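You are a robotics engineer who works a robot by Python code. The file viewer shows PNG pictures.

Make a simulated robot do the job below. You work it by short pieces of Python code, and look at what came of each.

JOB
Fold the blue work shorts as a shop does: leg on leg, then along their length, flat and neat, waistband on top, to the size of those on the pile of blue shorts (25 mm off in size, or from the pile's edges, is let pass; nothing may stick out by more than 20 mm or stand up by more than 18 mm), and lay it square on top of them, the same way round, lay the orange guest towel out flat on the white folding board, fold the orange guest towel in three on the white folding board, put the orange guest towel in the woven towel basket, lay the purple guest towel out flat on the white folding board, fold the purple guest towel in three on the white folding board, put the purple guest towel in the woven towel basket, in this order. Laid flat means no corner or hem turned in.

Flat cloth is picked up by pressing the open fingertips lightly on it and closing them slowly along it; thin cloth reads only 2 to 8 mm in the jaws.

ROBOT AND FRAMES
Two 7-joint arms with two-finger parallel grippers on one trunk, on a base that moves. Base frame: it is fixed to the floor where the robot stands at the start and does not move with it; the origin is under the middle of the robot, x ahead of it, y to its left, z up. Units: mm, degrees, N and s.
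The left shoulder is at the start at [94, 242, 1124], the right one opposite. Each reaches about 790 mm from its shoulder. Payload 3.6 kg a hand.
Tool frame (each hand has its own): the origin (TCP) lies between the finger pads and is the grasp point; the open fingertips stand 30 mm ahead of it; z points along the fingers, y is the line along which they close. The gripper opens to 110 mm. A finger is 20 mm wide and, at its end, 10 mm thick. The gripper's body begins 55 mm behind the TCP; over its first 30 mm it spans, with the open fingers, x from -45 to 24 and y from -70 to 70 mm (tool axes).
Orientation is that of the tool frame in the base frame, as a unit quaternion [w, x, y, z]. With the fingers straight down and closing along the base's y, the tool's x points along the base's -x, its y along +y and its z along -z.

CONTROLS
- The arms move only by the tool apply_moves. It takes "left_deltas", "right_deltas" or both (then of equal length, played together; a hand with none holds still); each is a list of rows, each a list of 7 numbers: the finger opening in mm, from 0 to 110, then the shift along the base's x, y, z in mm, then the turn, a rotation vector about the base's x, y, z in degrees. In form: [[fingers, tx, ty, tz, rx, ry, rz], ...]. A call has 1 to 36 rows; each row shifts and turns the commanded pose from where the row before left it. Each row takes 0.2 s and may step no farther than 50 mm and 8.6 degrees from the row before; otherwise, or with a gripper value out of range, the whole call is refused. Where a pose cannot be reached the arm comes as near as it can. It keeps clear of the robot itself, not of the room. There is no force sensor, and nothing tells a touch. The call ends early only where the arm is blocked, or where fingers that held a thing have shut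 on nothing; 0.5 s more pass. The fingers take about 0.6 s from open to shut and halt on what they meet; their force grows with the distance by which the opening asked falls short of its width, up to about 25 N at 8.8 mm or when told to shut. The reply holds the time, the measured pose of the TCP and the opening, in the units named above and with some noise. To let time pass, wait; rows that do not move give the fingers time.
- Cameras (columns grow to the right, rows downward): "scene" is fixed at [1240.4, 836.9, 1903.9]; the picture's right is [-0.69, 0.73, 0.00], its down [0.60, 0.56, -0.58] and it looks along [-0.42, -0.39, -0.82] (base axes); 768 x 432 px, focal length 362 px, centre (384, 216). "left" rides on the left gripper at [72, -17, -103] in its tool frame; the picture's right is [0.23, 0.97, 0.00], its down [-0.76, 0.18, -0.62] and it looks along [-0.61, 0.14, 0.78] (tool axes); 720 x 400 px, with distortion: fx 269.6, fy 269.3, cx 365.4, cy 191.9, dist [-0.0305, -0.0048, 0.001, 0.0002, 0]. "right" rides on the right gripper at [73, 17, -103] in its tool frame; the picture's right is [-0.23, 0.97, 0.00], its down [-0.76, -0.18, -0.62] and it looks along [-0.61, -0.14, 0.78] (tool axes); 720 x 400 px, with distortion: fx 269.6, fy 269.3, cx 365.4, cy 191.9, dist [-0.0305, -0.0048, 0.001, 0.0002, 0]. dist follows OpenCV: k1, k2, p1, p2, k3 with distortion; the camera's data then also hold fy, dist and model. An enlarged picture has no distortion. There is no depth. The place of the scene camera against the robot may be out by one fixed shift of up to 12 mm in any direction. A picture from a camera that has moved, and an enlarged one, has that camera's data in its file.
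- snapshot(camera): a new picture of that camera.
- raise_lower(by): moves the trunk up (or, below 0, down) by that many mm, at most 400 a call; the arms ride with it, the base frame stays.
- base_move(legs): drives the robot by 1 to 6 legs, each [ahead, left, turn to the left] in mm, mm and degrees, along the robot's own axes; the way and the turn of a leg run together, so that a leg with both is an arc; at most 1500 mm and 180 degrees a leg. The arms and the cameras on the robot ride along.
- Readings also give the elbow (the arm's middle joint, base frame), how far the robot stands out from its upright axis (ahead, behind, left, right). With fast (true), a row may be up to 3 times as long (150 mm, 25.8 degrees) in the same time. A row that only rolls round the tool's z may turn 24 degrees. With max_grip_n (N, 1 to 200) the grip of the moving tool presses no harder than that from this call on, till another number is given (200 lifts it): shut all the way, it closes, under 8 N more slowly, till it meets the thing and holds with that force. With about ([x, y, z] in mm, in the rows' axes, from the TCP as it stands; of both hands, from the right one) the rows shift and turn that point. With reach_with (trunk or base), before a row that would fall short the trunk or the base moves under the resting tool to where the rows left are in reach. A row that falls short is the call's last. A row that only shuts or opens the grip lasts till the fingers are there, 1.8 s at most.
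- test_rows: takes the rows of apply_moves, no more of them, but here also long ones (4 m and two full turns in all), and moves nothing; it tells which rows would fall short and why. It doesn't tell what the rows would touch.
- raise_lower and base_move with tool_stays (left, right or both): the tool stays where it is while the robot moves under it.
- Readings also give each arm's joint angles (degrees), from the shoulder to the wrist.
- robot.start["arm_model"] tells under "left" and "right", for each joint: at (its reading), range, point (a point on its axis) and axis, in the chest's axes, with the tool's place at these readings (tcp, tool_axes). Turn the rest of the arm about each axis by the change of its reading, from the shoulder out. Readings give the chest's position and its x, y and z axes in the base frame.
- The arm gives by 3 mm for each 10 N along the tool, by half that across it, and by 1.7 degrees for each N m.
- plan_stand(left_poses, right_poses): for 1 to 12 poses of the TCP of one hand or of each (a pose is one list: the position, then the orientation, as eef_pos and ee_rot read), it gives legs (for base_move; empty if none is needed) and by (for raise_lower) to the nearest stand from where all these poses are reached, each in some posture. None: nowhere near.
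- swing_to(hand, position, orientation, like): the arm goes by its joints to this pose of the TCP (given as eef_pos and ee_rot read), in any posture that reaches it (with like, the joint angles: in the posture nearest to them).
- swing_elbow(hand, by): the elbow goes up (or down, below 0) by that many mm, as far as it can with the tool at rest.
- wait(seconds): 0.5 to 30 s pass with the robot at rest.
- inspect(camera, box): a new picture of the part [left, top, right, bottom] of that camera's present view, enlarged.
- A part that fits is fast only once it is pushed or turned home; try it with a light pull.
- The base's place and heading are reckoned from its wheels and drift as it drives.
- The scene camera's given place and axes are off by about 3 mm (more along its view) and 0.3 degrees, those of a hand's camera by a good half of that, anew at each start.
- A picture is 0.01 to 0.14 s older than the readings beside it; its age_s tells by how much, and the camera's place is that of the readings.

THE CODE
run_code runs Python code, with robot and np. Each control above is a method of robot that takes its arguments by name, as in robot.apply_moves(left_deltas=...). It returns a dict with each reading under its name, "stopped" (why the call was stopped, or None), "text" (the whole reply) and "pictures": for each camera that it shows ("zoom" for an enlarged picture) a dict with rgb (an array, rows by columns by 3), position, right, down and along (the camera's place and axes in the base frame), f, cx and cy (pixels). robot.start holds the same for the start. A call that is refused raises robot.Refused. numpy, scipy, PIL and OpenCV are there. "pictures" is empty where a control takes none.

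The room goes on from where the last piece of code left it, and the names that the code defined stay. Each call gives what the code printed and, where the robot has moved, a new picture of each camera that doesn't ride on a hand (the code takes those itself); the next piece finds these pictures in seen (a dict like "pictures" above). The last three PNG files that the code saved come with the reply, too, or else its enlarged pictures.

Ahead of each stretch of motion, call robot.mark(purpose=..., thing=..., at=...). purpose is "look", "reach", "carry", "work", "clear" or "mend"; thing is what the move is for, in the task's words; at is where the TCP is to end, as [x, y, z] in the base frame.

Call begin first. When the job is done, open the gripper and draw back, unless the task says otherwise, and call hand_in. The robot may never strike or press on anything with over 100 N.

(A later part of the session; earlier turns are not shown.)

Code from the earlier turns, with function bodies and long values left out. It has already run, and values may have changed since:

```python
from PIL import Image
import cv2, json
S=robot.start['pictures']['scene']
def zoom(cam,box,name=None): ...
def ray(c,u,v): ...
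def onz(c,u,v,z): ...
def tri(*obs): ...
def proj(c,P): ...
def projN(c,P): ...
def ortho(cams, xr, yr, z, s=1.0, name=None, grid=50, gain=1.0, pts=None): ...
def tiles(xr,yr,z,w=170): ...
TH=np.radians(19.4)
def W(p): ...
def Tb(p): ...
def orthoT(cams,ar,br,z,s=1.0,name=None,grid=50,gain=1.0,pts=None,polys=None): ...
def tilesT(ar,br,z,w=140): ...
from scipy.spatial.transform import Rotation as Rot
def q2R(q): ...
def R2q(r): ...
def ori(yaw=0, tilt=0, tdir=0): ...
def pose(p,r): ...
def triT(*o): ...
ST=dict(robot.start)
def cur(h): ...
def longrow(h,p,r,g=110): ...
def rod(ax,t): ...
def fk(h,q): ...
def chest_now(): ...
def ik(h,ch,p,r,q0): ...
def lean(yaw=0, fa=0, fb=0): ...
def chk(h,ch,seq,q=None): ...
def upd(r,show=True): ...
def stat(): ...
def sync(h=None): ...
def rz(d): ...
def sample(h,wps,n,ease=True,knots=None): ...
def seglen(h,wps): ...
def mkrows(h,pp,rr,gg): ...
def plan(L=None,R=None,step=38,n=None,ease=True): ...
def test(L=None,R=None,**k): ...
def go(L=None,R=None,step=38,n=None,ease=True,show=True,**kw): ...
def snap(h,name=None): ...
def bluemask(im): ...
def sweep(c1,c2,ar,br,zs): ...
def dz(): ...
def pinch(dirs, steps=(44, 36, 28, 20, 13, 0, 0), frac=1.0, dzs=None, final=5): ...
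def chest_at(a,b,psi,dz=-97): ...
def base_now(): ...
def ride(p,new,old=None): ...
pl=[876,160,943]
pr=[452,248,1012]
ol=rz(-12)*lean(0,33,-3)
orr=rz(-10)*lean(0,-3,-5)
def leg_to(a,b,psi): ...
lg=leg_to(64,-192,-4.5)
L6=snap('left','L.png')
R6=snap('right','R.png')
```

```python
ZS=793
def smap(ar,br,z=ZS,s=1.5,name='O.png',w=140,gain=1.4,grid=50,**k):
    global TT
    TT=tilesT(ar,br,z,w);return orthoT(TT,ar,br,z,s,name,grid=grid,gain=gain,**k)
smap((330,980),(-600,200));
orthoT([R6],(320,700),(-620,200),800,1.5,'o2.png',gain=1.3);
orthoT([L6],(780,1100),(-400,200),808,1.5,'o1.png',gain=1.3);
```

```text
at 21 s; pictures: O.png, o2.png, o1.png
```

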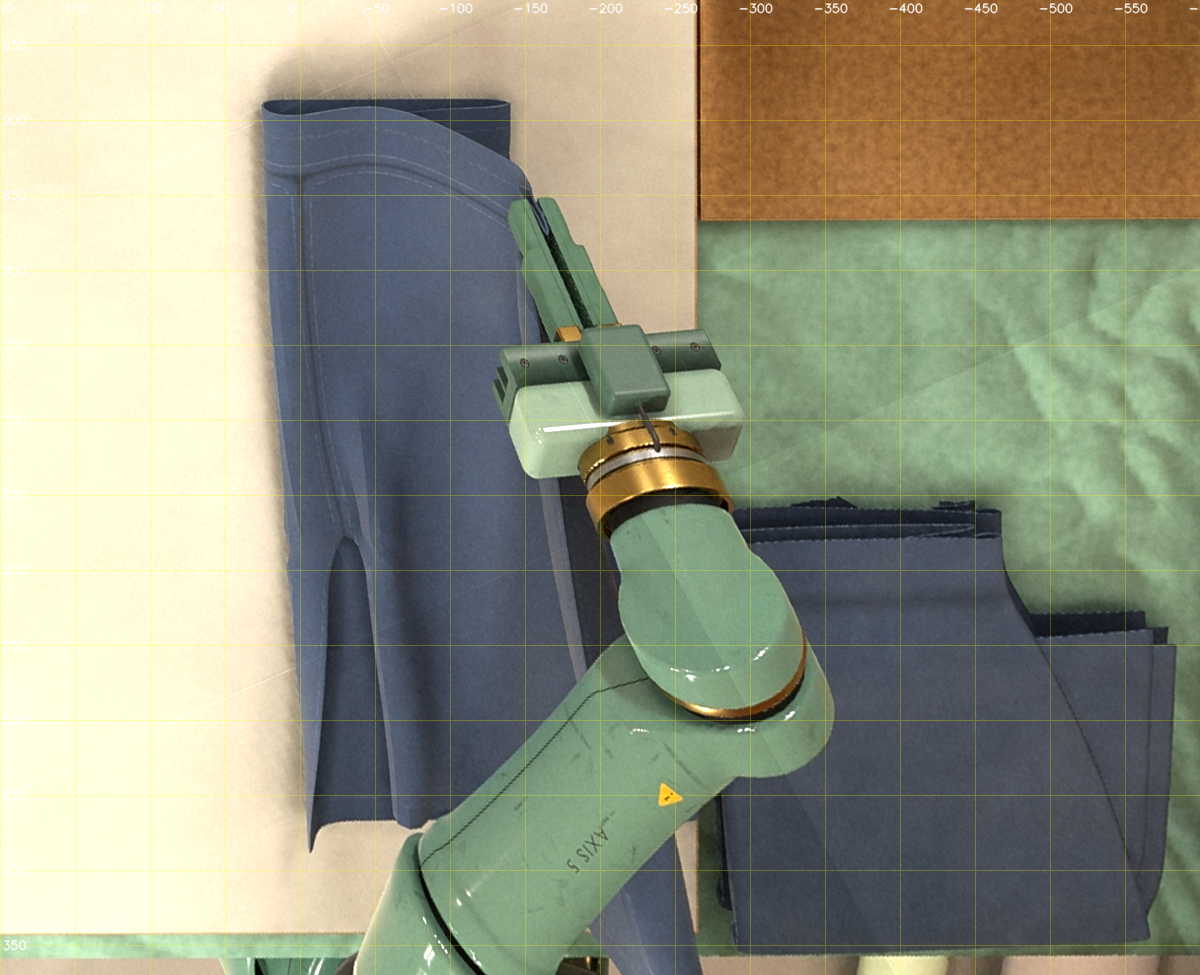

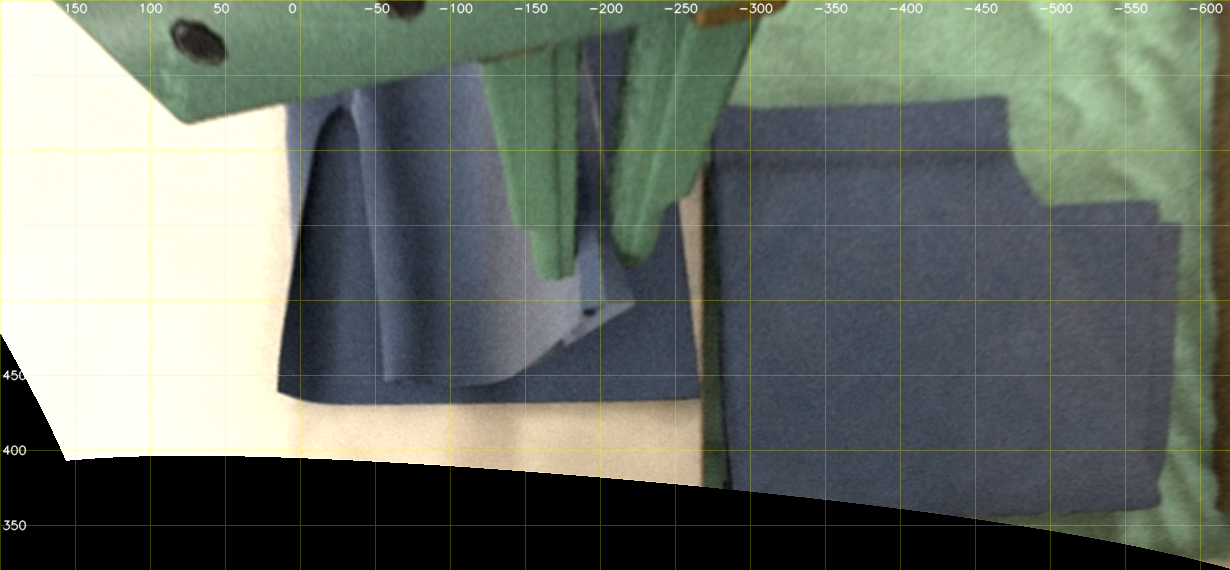

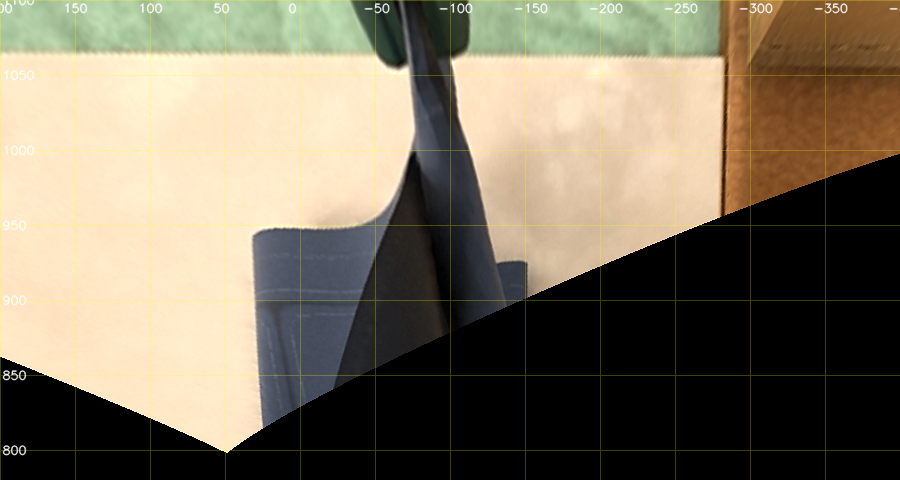

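```python
def tip(p,r,g=None): return (np.array(p,float)-30*Tb(r.as_matrix()[:,2]),r,g)
def tipnow(h):
    p,r=cur(h);return Tb(p+30*r.as_matrix()[:,2])
print(tipnow('left'),tipnow('right'))
Lw=[tip([892,-55,965],lean(0,37,5)),tip([892,12,990],lean(0,40,10)),tip([892,48,964],lean(0,38,14))]
Rw=[tip([452,-85,1062],lean(0,0,22)),tip([452,-5,1095],lean(0,0,42)),tip([452,55,1060],lean(0,0,50))]
test(Lw,Rw,step=25)
Lw2=[tip([892,-45,882],lean(0,37,22)),tip([892,-85,846],lean(0,37,25))]
Rw2=[tip([452,-95,922],lean(0,0,45)),tip([452,-175,845],lean(0,0,42))]
test(Lw+Lw2,Rw+Rw2,step=25)
```

```text
[ 898.2 -115.5  916.6] [ 451.4 -169.1  982.1]
14 rows: every row is in reach
27 rows: every row is in reach
at 21 s; pictures: scene
```

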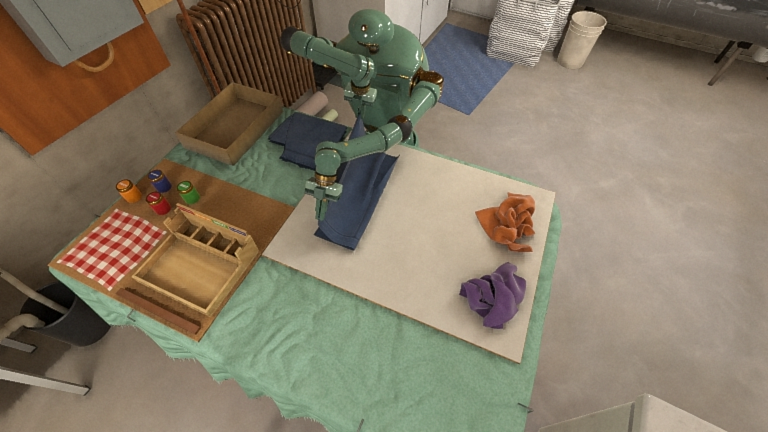

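```python
robot.mark(purpose='mend',thing='blue work shorts',at=[float(v) for v in W([452,20,1080])])
Rw[2]=tip([452,45,1066],lean(0,0,50))
go(Lw,Rw,step=25);print(Tb(ST['left_elbow']))
snap('left','L.png');R7=snap('right','R.png');zoom('scene',[260,110,500,280],'Z.png');
```

```text
t 24.1 L [873.2  43.3 986.6] 4.5 R [ 451.2   23.7 1085.3] 10.1 base [  60.1 -200.9] -5.1 chest z 1031.2
[ 505.5  141.1 1071.1]
at 25 s; pictures: scene, L.png, R.png, Z.png
```

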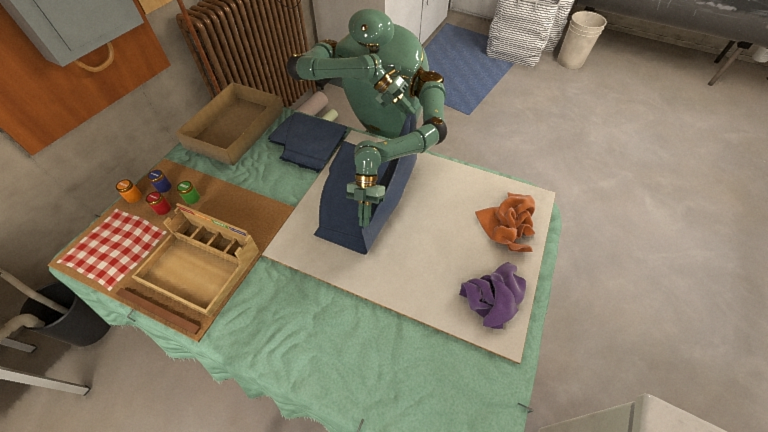

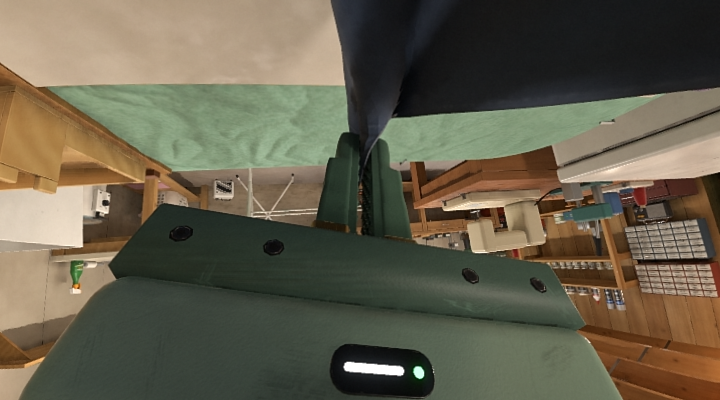

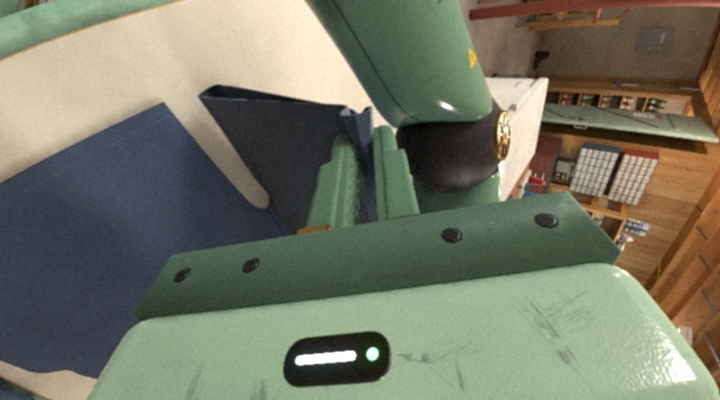

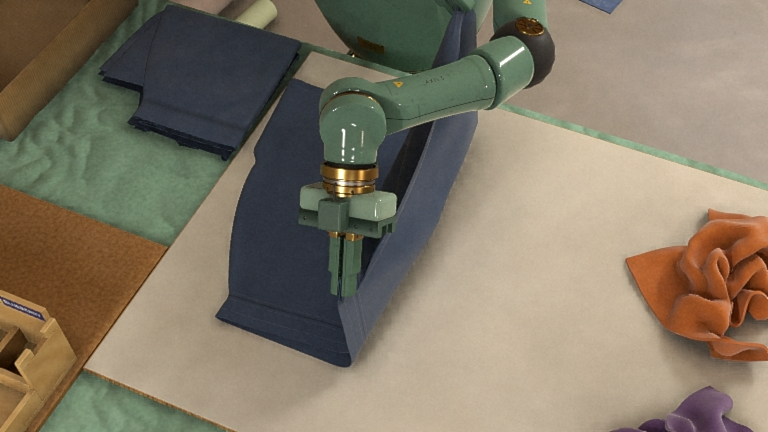

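```python
robot.mark(purpose='work',thing='blue work shorts',at=[float(v) for v in W([452,-230,840])])
Lw2=[tip([892,-25,900],lean(0,37,22)),tip([892,-75,850],lean(0,37,28))]
Rw2=[tip([452,-75,945],lean(0,0,50)),tip([452,-168,850],lean(0,0,48))]
if test(Lw2,Rw2,step=25):
    go(Lw2,Rw2,step=25)
    snap('left','L.png');R7=snap('right','R.png');smap((330,980),(-400,200));
```

```text
13 rows: every row is in reach
t 28.5 L [873.6 -85.3 871.6] 4.5 R [ 451.5 -190.   870.3] 10.1 base [  60.1 -200.9] -5.1 chest z 1031.2
at 29 s; pictures: scene, L.png, R.png, O.png
```

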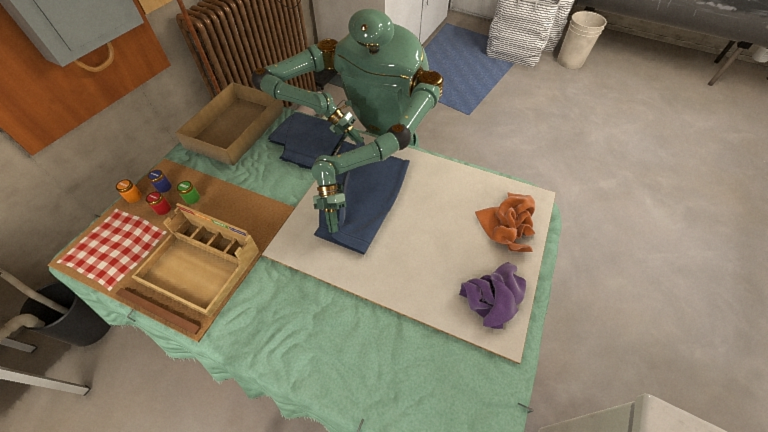

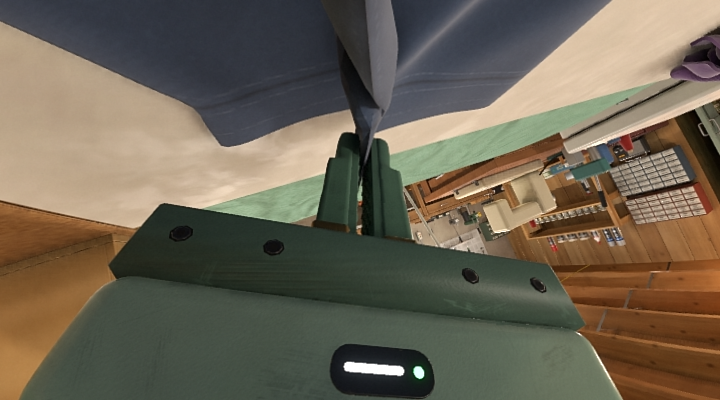

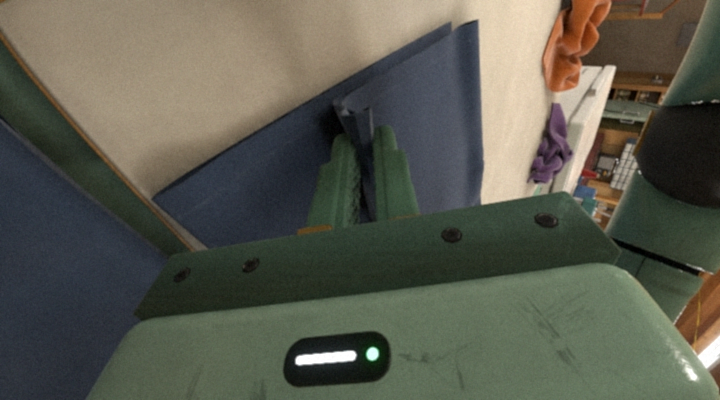

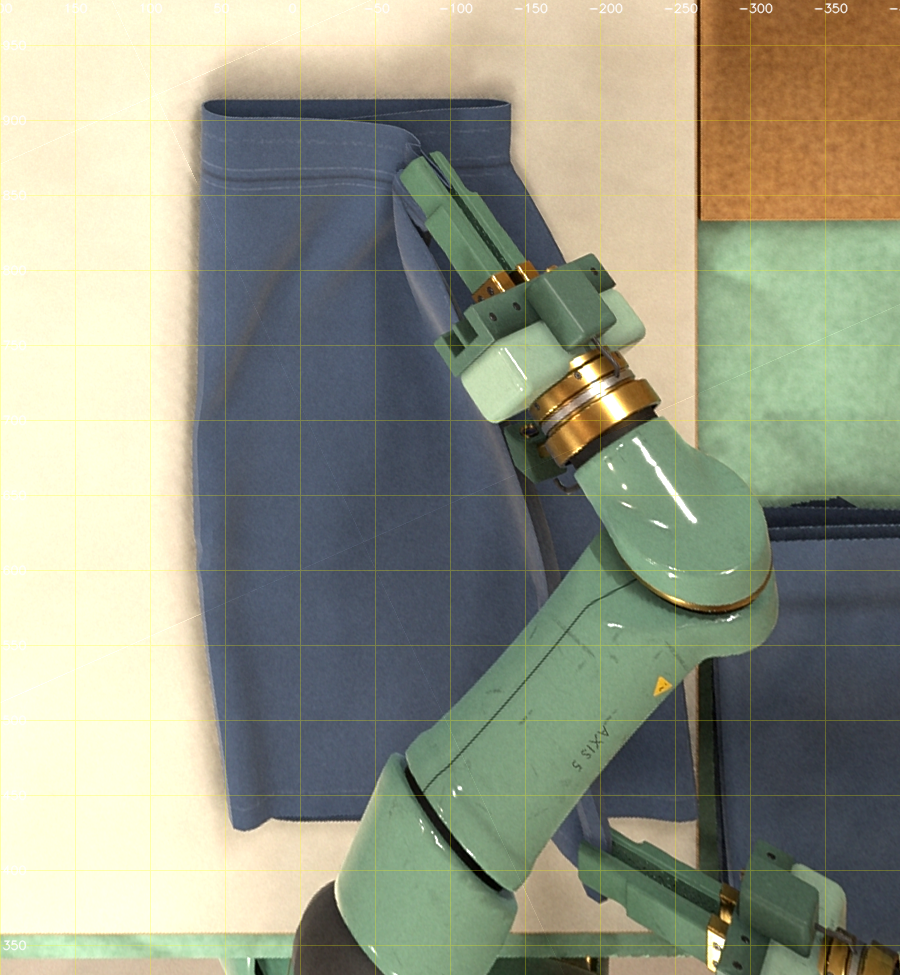

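```python
Lw2=[tip([894,-106,833],lean(0,37,28))]
Rw2=[tip([452,-213,818],lean(0,0,36))]
if test(Lw2,Rw2,step=15):
    go(Lw2,Rw2,step=15);print(dz())
    snap('left','L.png');R7=snap('right','R.png');smap((330,980),(-400,200));
```

```text
5 rows: every row is in reach
t 30.6 L [ 874.9 -116.3  855. ] 4.5 R [ 452.  -229.4  842.4] 10.1 base [  60.1 -200.9] -5.1 chest z 1031.2
{'l': [-1.0, 0.9, 0.8], 'r': [-0.0, 1.3, 0.1]}
at 31 s; pictures: scene, L.png, R.png, O.png
```

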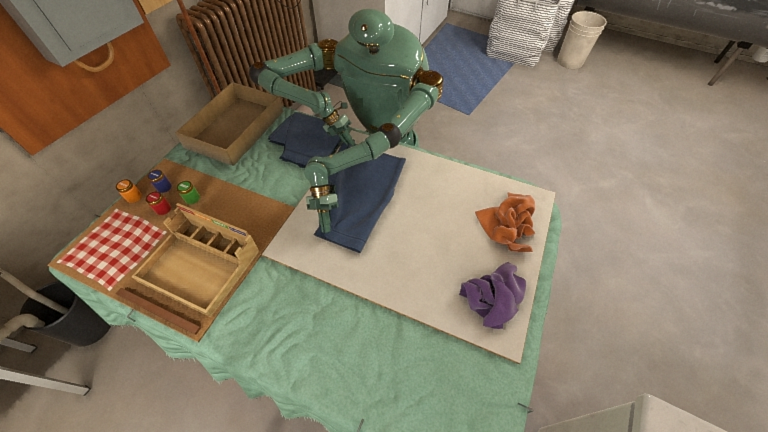

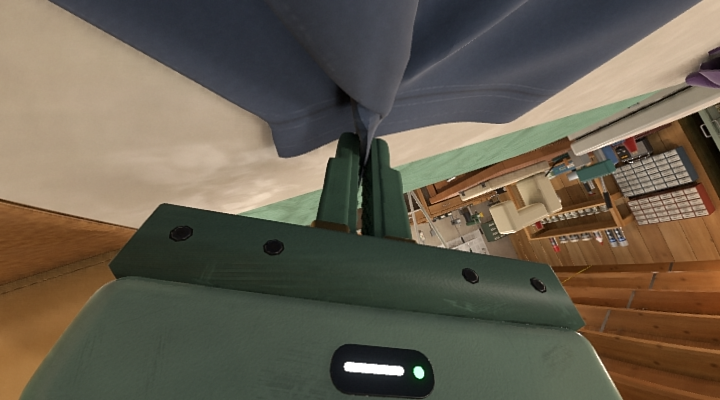

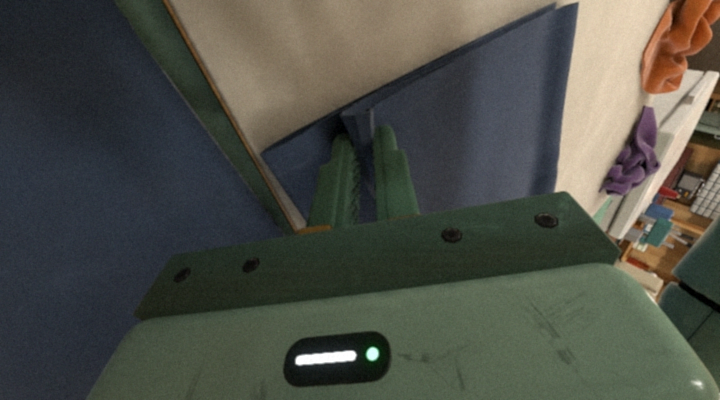

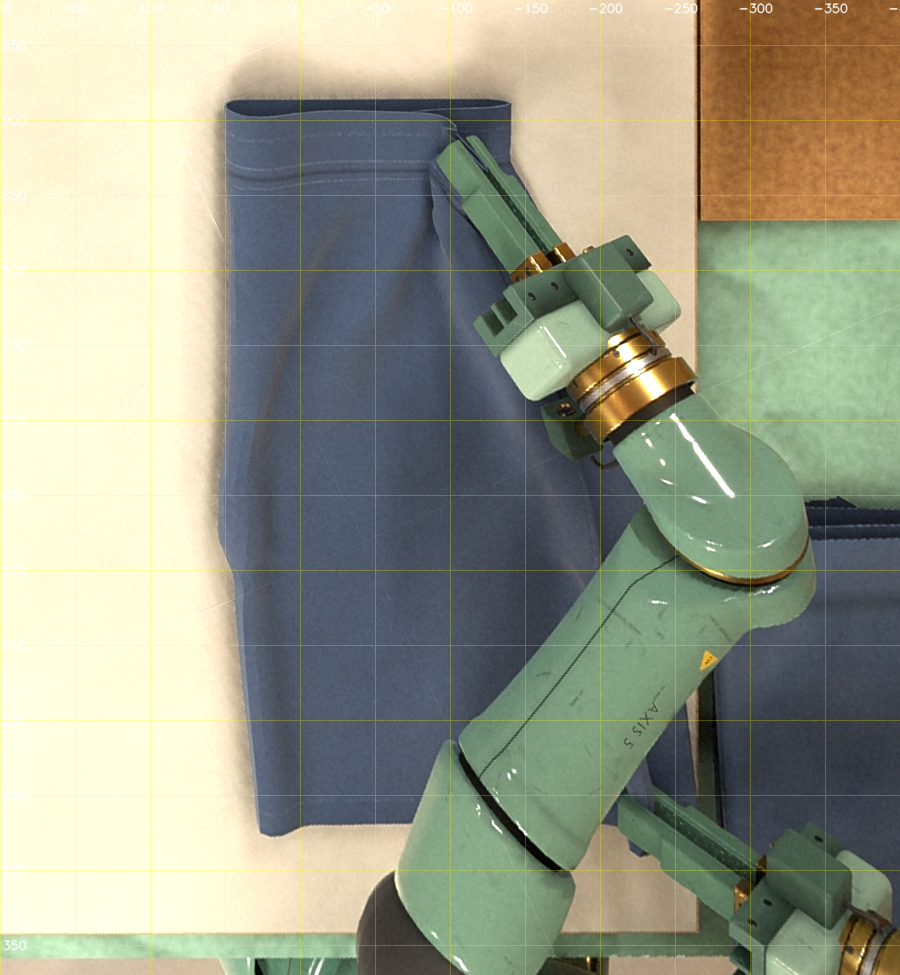

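```python
robot.mark(purpose='clear',thing='blue work shorts',at=[float(v) for v in W([560,-200,980])])
go([tip([894,-108,838],lean(0,37,28),26)],[tip([452,-215,823],lean(0,0,36),30)],n=3,show=False)
Lw=[tip([893,-140,842],lean(0,37,26),28),tip([885,-168,872],lean(0,34,18),34),([780,-120,960],lean(-25,20,5),50),([600,20,985],lean(-90,0,0),80)]
Rw=[tip([452,-248,828],lean(0,0,33),32),tip([452,-280,860],lean(0,0,25),36),([470,-290,950],lean(-25,0,10),50),([570,-215,985],lean(-90,0,0),80)]
if test(Lw,Rw,step=32):
    go(Lw,Rw,step=32);print(ST['left_joint angles'],ST['right_joint angles'])
    L8=snap('left','L.png');R8=snap('right','R.png');smap((330,980),(-400,200));
```

```text
20 rows: every row is in reach
t 36.3 L [599.5  20.2 985.4] 78.7 R [ 569.4 -214.1  985. ] 80.1 base [  60.1 -201. ] -5.1 chest z 1031.6
[122.6, 53.2, -80.2, 105.3, 156.3, -137.6, 22.1] [140.8, 4.4, -103.3, 83.5, -88.8, 102.5, -53.7]
at 36 s; pictures: scene, L.png, R.png, O.png
```

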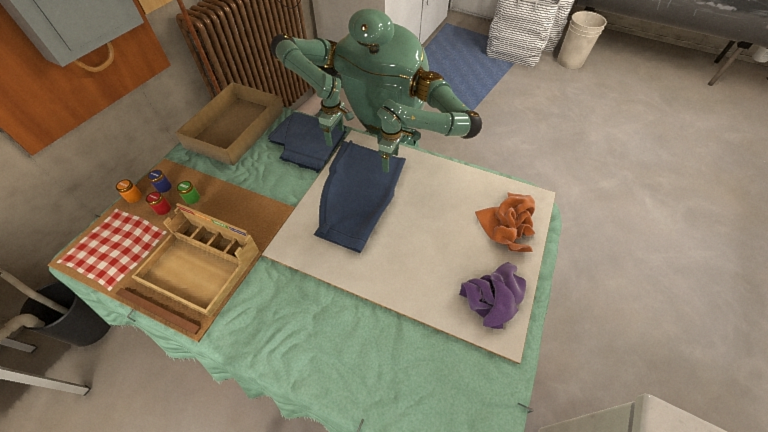

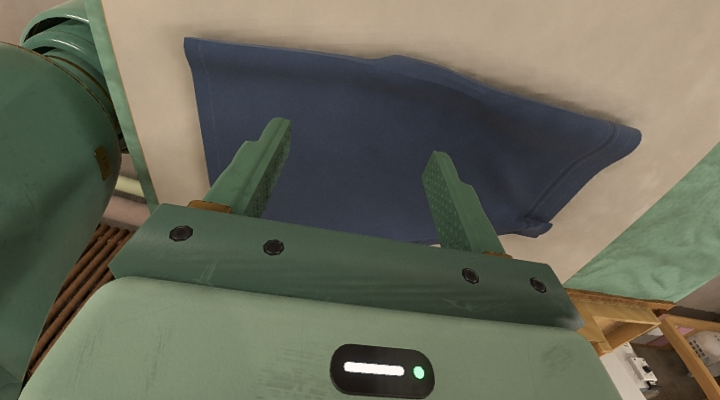

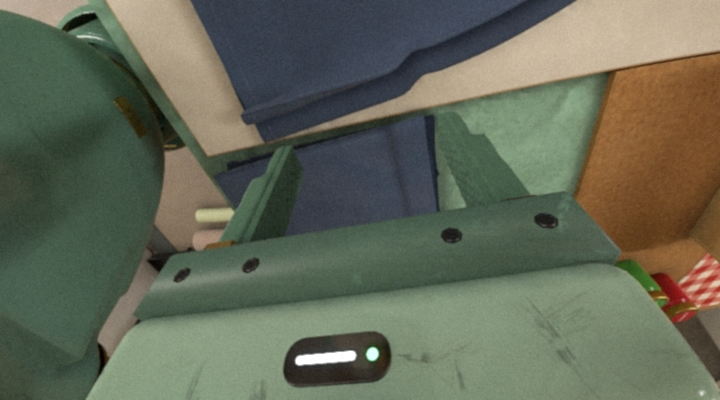

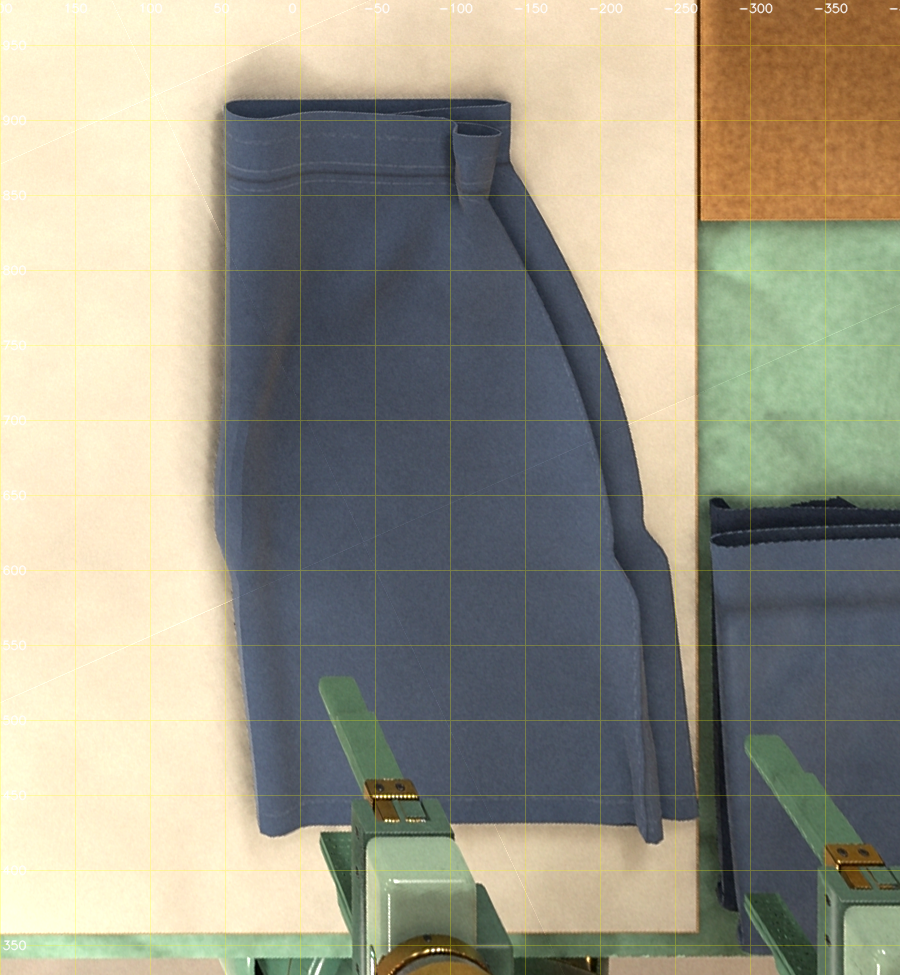

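```python
def bright(c,g=0.6): return np.clip(255*(c['rgb']/255.)**g,0,255).astype(np.uint8)
def montage(ims,name,cols=2,w=768):
    ims=[cv2.resize(i,(w,int(w*0.5625)),interpolation=cv2.INTER_CUBIC) for i in ims]
    while len(ims)%cols: ims.append(np.zeros_like(ims[0]))
    Image.fromarray(np.vstack([np.hstack(ims[i:i+cols]) for i in range(0,len(ims),cols)])).save(name)
Za=zoom('scene',[305,210,375,256]);Zb=zoom('scene',[320,130,390,170]);Zc=zoom('left',[490,110,660,250]);Zd=zoom('right',[210,60,390,160])
montage([bright(z) for z in(Za,Zb,Zc,Zd)],'M.png')
```

```text
at 36 s; pictures: M.png
```

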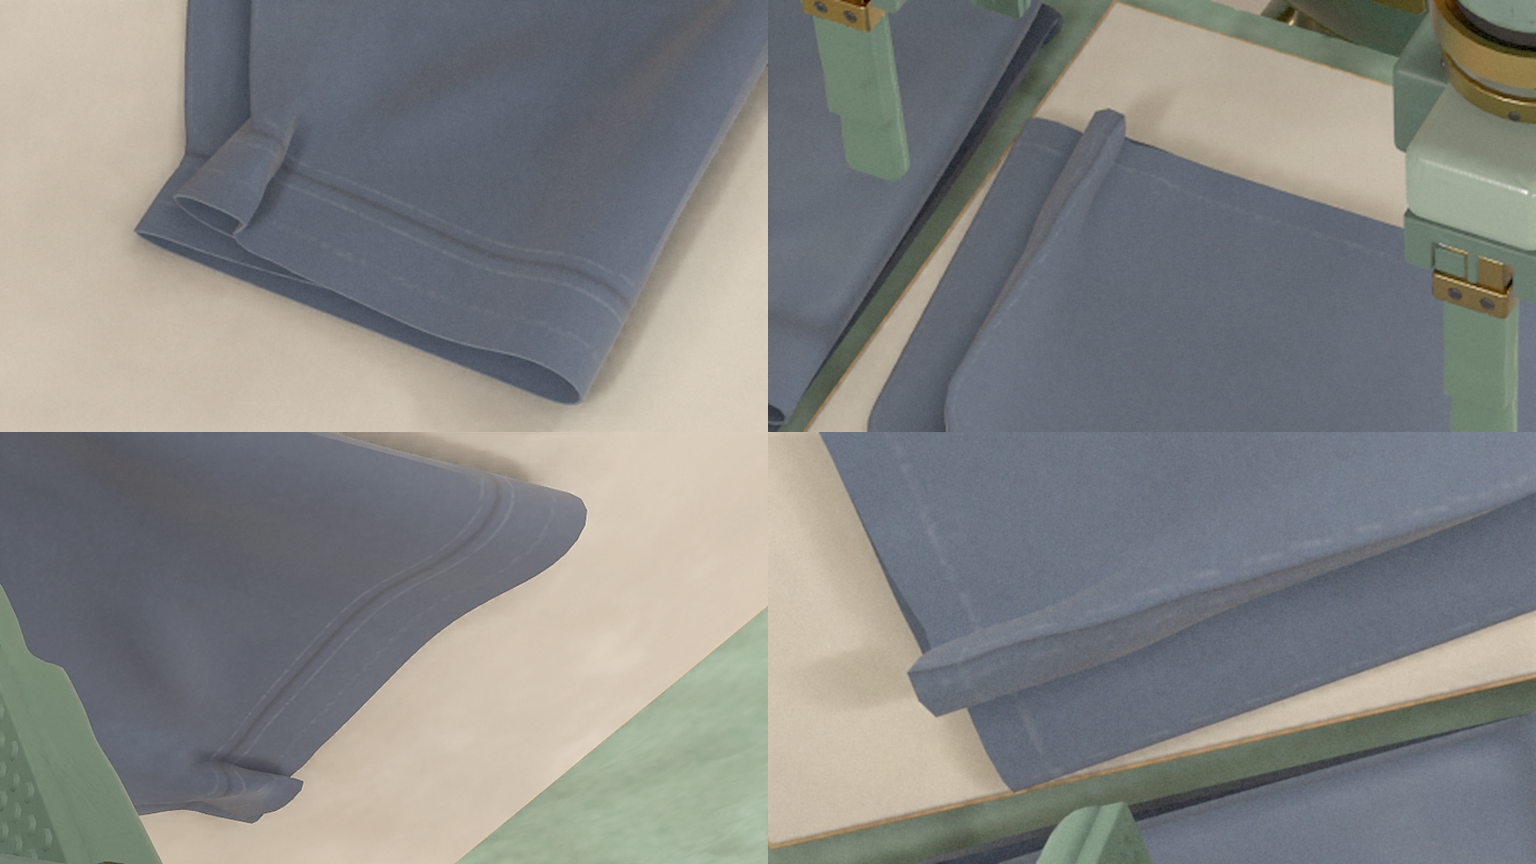

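```python
robot.mark(purpose='mend',thing='blue work shorts',at=[float(v) for v in W([455,-265,840])])
ol=lean(0,36,18);orr=lean(-90,0,20)
Lw=[tip([860,-50,890],lean(-20,30,12),20),tip([906,-75,836],ol,12),tip([906,-100,831],ol,12),tip([906,-165,829],ol,12)]
Rw=[tip([470,-175,870],lean(-90,0,14),24),tip([455,-180,817],orr,20),tip([455,-205,813],orr,20),tip([455,-256,811],orr,20)]
if test(Lw,Rw,step=25):
    go(Lw[:2],Rw[:2],step=35);print(dz())
    go(Lw[2:],Rw[2:],step=12);print(dz())
    Za=zoom('scene',[305,210,375,256]);Zb=zoom('scene',[320,130,390,170]);Zc=snap('left');Zd=snap('right')
    montage([bright(z) for z in(Za,Zb,Zc,Zd)],'M.png')
```

```text
25 rows: left hand would fall short: row 24, 25 (row 24: the arm is stretched; short by 5.0 mm and 0.0 degrees; the last pose is in reach with the trunk moved by -50.0 mm; with reach_with the robot looks for a place from which the rows are in reach)
at 36 s; pictures: scene
```

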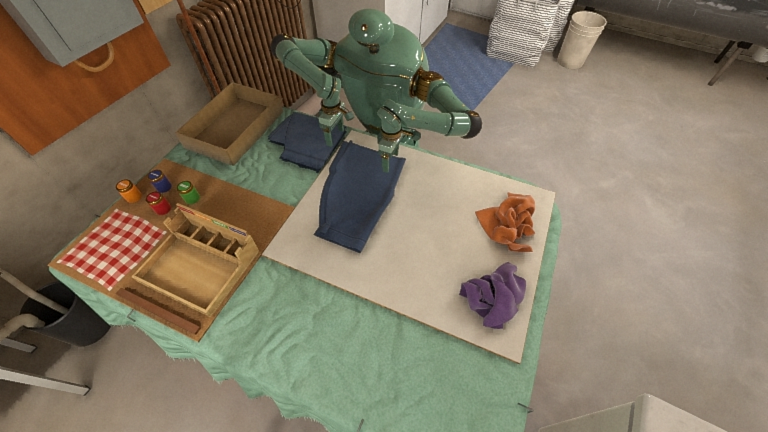

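```python
ol=lean(0,38,5)
Lw=[tip([850,-45,895],lean(-20,30,4),20),tip([908,-68,838],ol,12),tip([908,-90,831],ol,12),tip([908,-160,829],ol,12)]
if test(Lw,Rw,step=25):
    go(Lw[:2],Rw[:2],step=35);print(dz())
    go(Lw[2:],Rw[2:],step=12);print(dz())
    Za=zoom('scene',[305,210,375,256]);Zb=zoom('scene',[320,130,390,170]);Zc=snap('left');Zd=snap('right')
    montage([bright(z) for z in(Za,Zb,Zc,Zd)],'M.png')
```

```text
26 rows: every row is in reach
t 39.9 L [888.9 -69.5 861.1] 11.8 R [ 454.5 -189.2  845.4] 20.2 base [  60.1 -200.9] -5.1 chest z 1030.3
{'l': [-0.6, 0.6, -0.5], 'r': [-0.5, 1.1, 0.2]}
t 42.0 L [ 889.  -161.6  852.7] 11.8 R [ 454.4 -265.2  839.7] 20.2 base [  60.1 -200.9] -5.1 chest z 1030.2
{'l': [-0.5, 0.5, 0.1], 'r': [-0.6, 1.1, 0.5]}
at 42 s; pictures: scene, M.png
```

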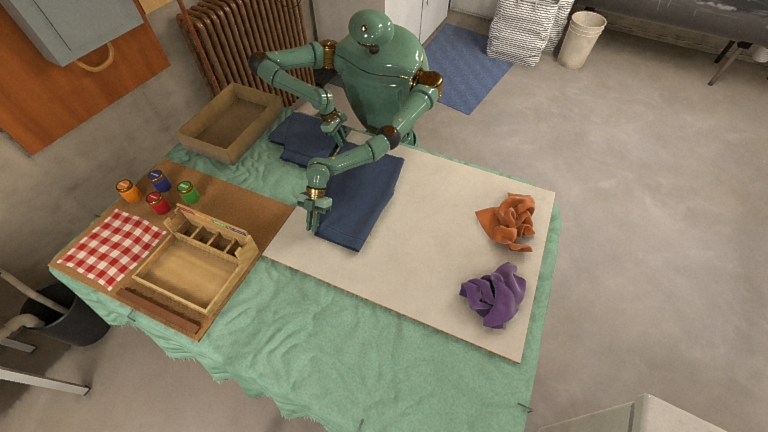

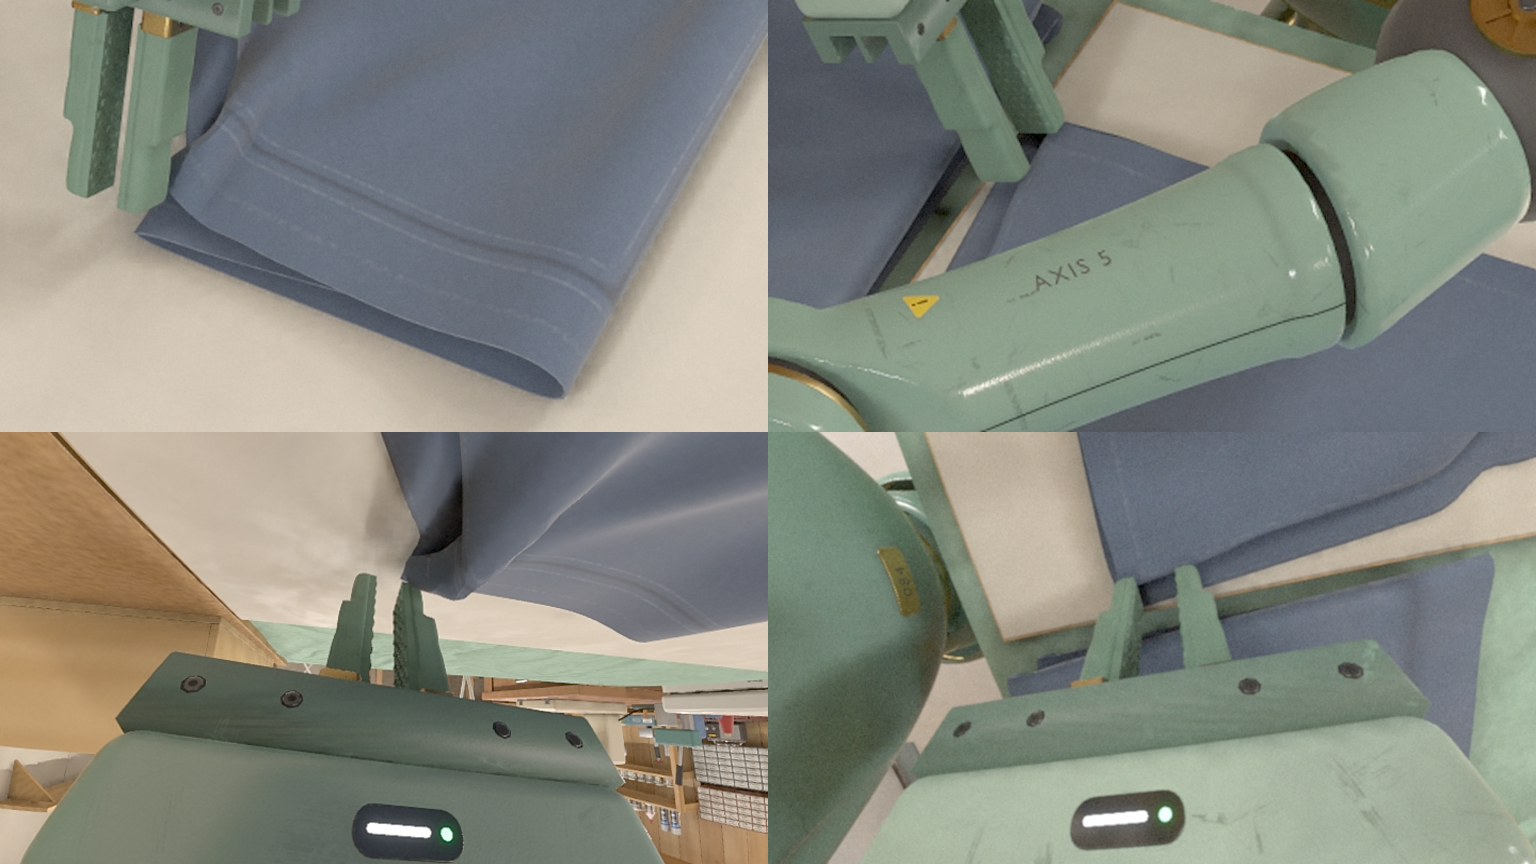

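```python
robot.mark(purpose='reach',thing='blue work shorts',at=[float(v) for v in W([638,-200,840])])
Lw=[tip([900,-172,848],lean(0,38,5),14),tip([880,-175,885],lean(0,34,5),24),([770,-120,960],lean(-25,20,3),50),([625,10,960],lean(-90,0,0),80)]
Rw=[tip([455,-264,826],orr,22),tip([458,-272,860],lean(-90,0,15),30),([490,-275,940],lean(-90,0,8),50),([590,-215,960],lean(-90,0,0),80)]
if test(Lw,Rw,step=35):
    go(Lw,Rw,step=35)
    L8=snap('left');R8=snap('right');smap((330,980),(-400,200));
    Za=zoom('scene',[305,210,375,256]);Zb=zoom('scene',[320,130,390,170]);Zc=zoom('left',[470,100,680,260]);Zd=zoom('right',[160,50,400,180])
    montage([bright(z) for z in(Za,Zb,Zc,Zd)],'M.png')
```

```text
18 rows: every row is in reach
t 46.0 L [625.3  10.4 960.2] 79.8 R [ 589.9 -214.7  961. ] 79.5 base [  60.1 -200.9] -5.1 chest z 1031.3
at 46 s; pictures: scene, O.png, M.png
```

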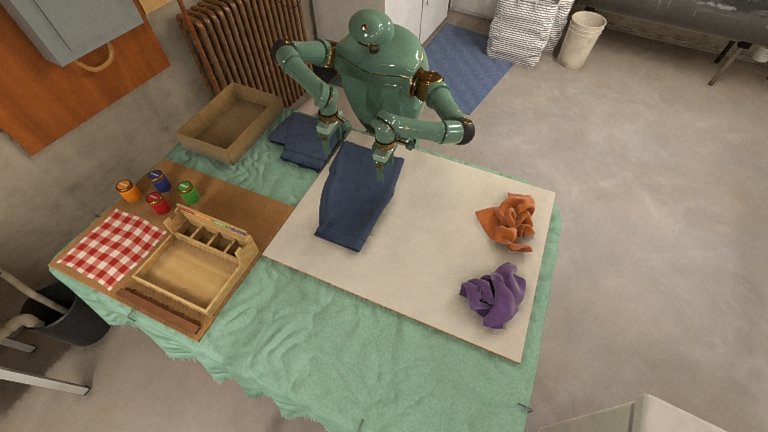

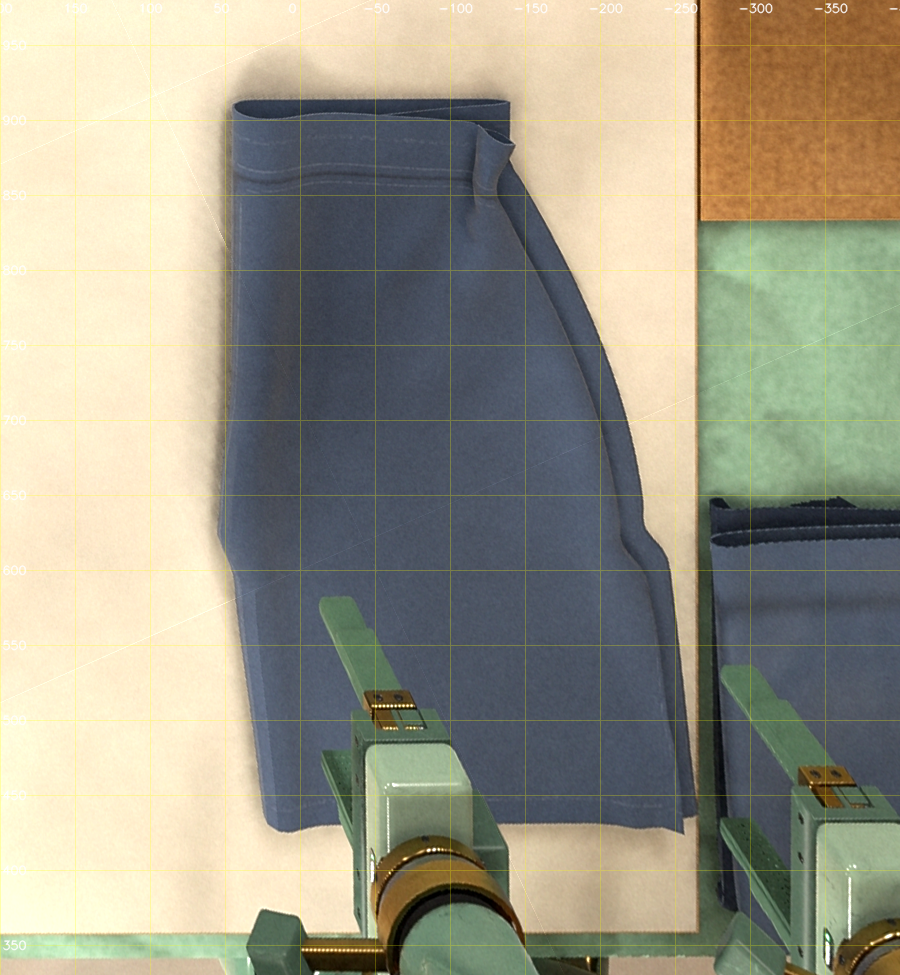

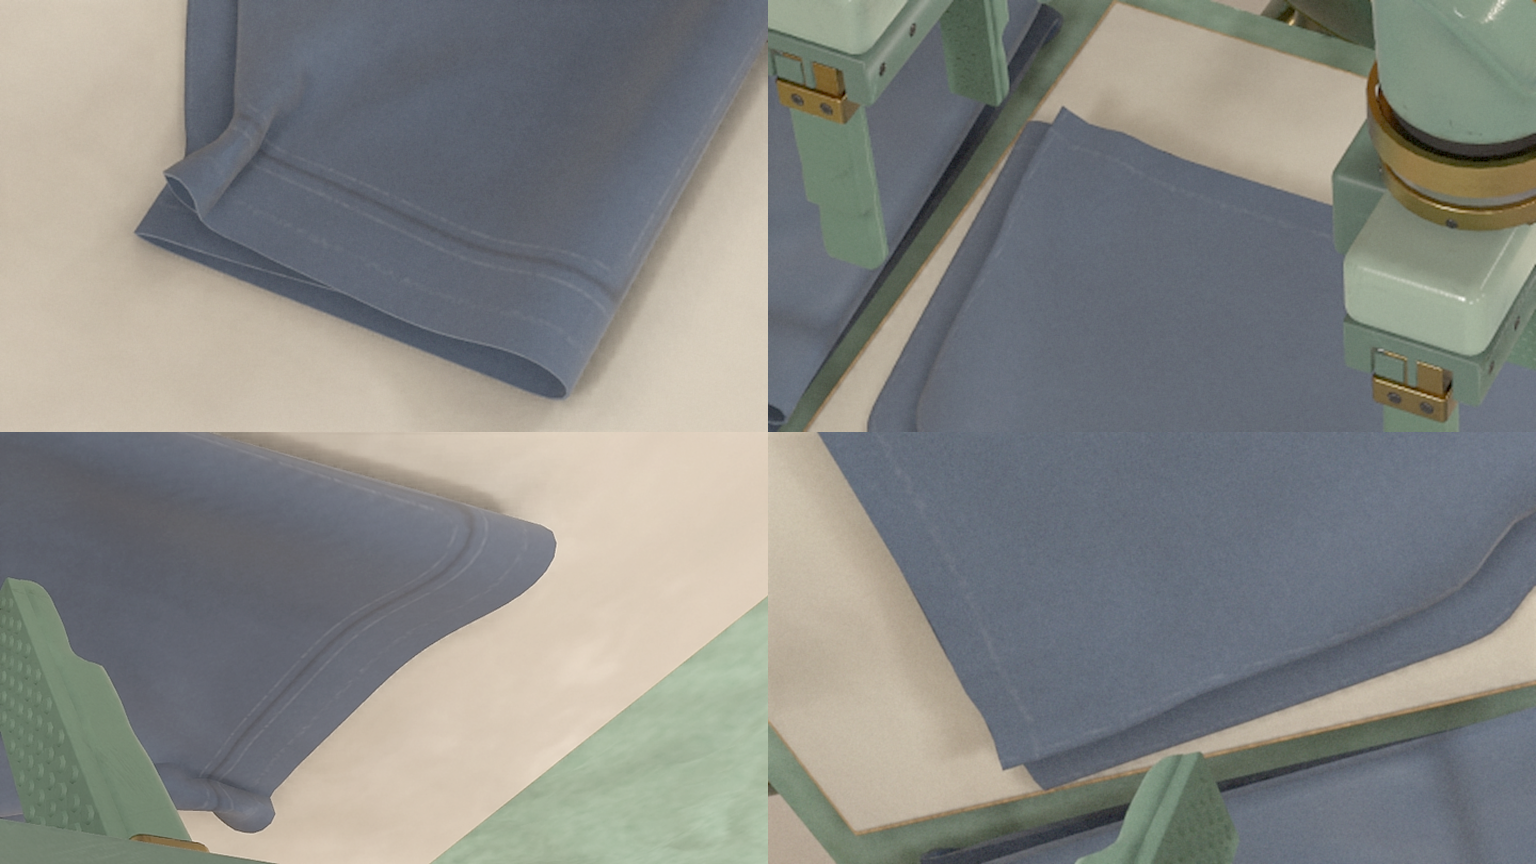

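```python
def zavg(cam,box,n=6):
    zs_=[zoom(cam,box) for _ in range(n)];z=dict(zs_[0]);z['rgb']=np.mean([q['rgb'] for q in zs_],0).astype(np.uint8);return z
def stretch(im,lo=1,hi=85):
    a,b=np.percentile(im,[lo,hi]);return np.clip((im-a)/(b-a)*255,0,255).astype(np.uint8)
Za=zavg('scene',[311,220,339,241]);Zc=zavg('left',[490,205,580,262])
montage([stretch(Za['rgb'],1,60),stretch(Zc['rgb'],1,55)],'M.png')
print(Za['rgb'].shape,Zc['rgb'].shape)
```

```text
(432, 768, 3) (399, 720, 3)
at 46 s; pictures: M.png
```

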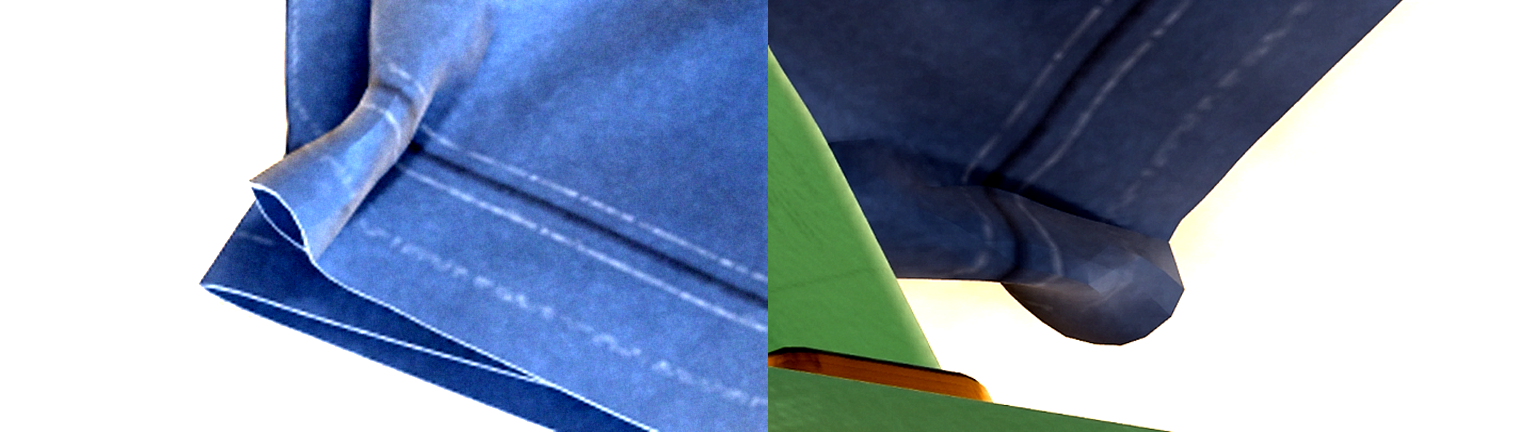

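```python
a=orthoT([L8],(380,960),(-300,120),812,1.2,'o1.png',gain=1.4);b=orthoT([R8],(330,910),(-520,-100),806,1.2,'o2.png',gain=1.4)
Image.fromarray(np.hstack([np.array(Image.open('o1.png')),np.array(Image.open('o2.png'))])).save('M.png')
print(Tb(L8['position']),Tb(R8['position']))
```

```text
[ 607.9   82.9 1062.3] [ 606.7 -142.3 1064.2]
at 46 s; pictures: o1.png, o2.png, M.png
```

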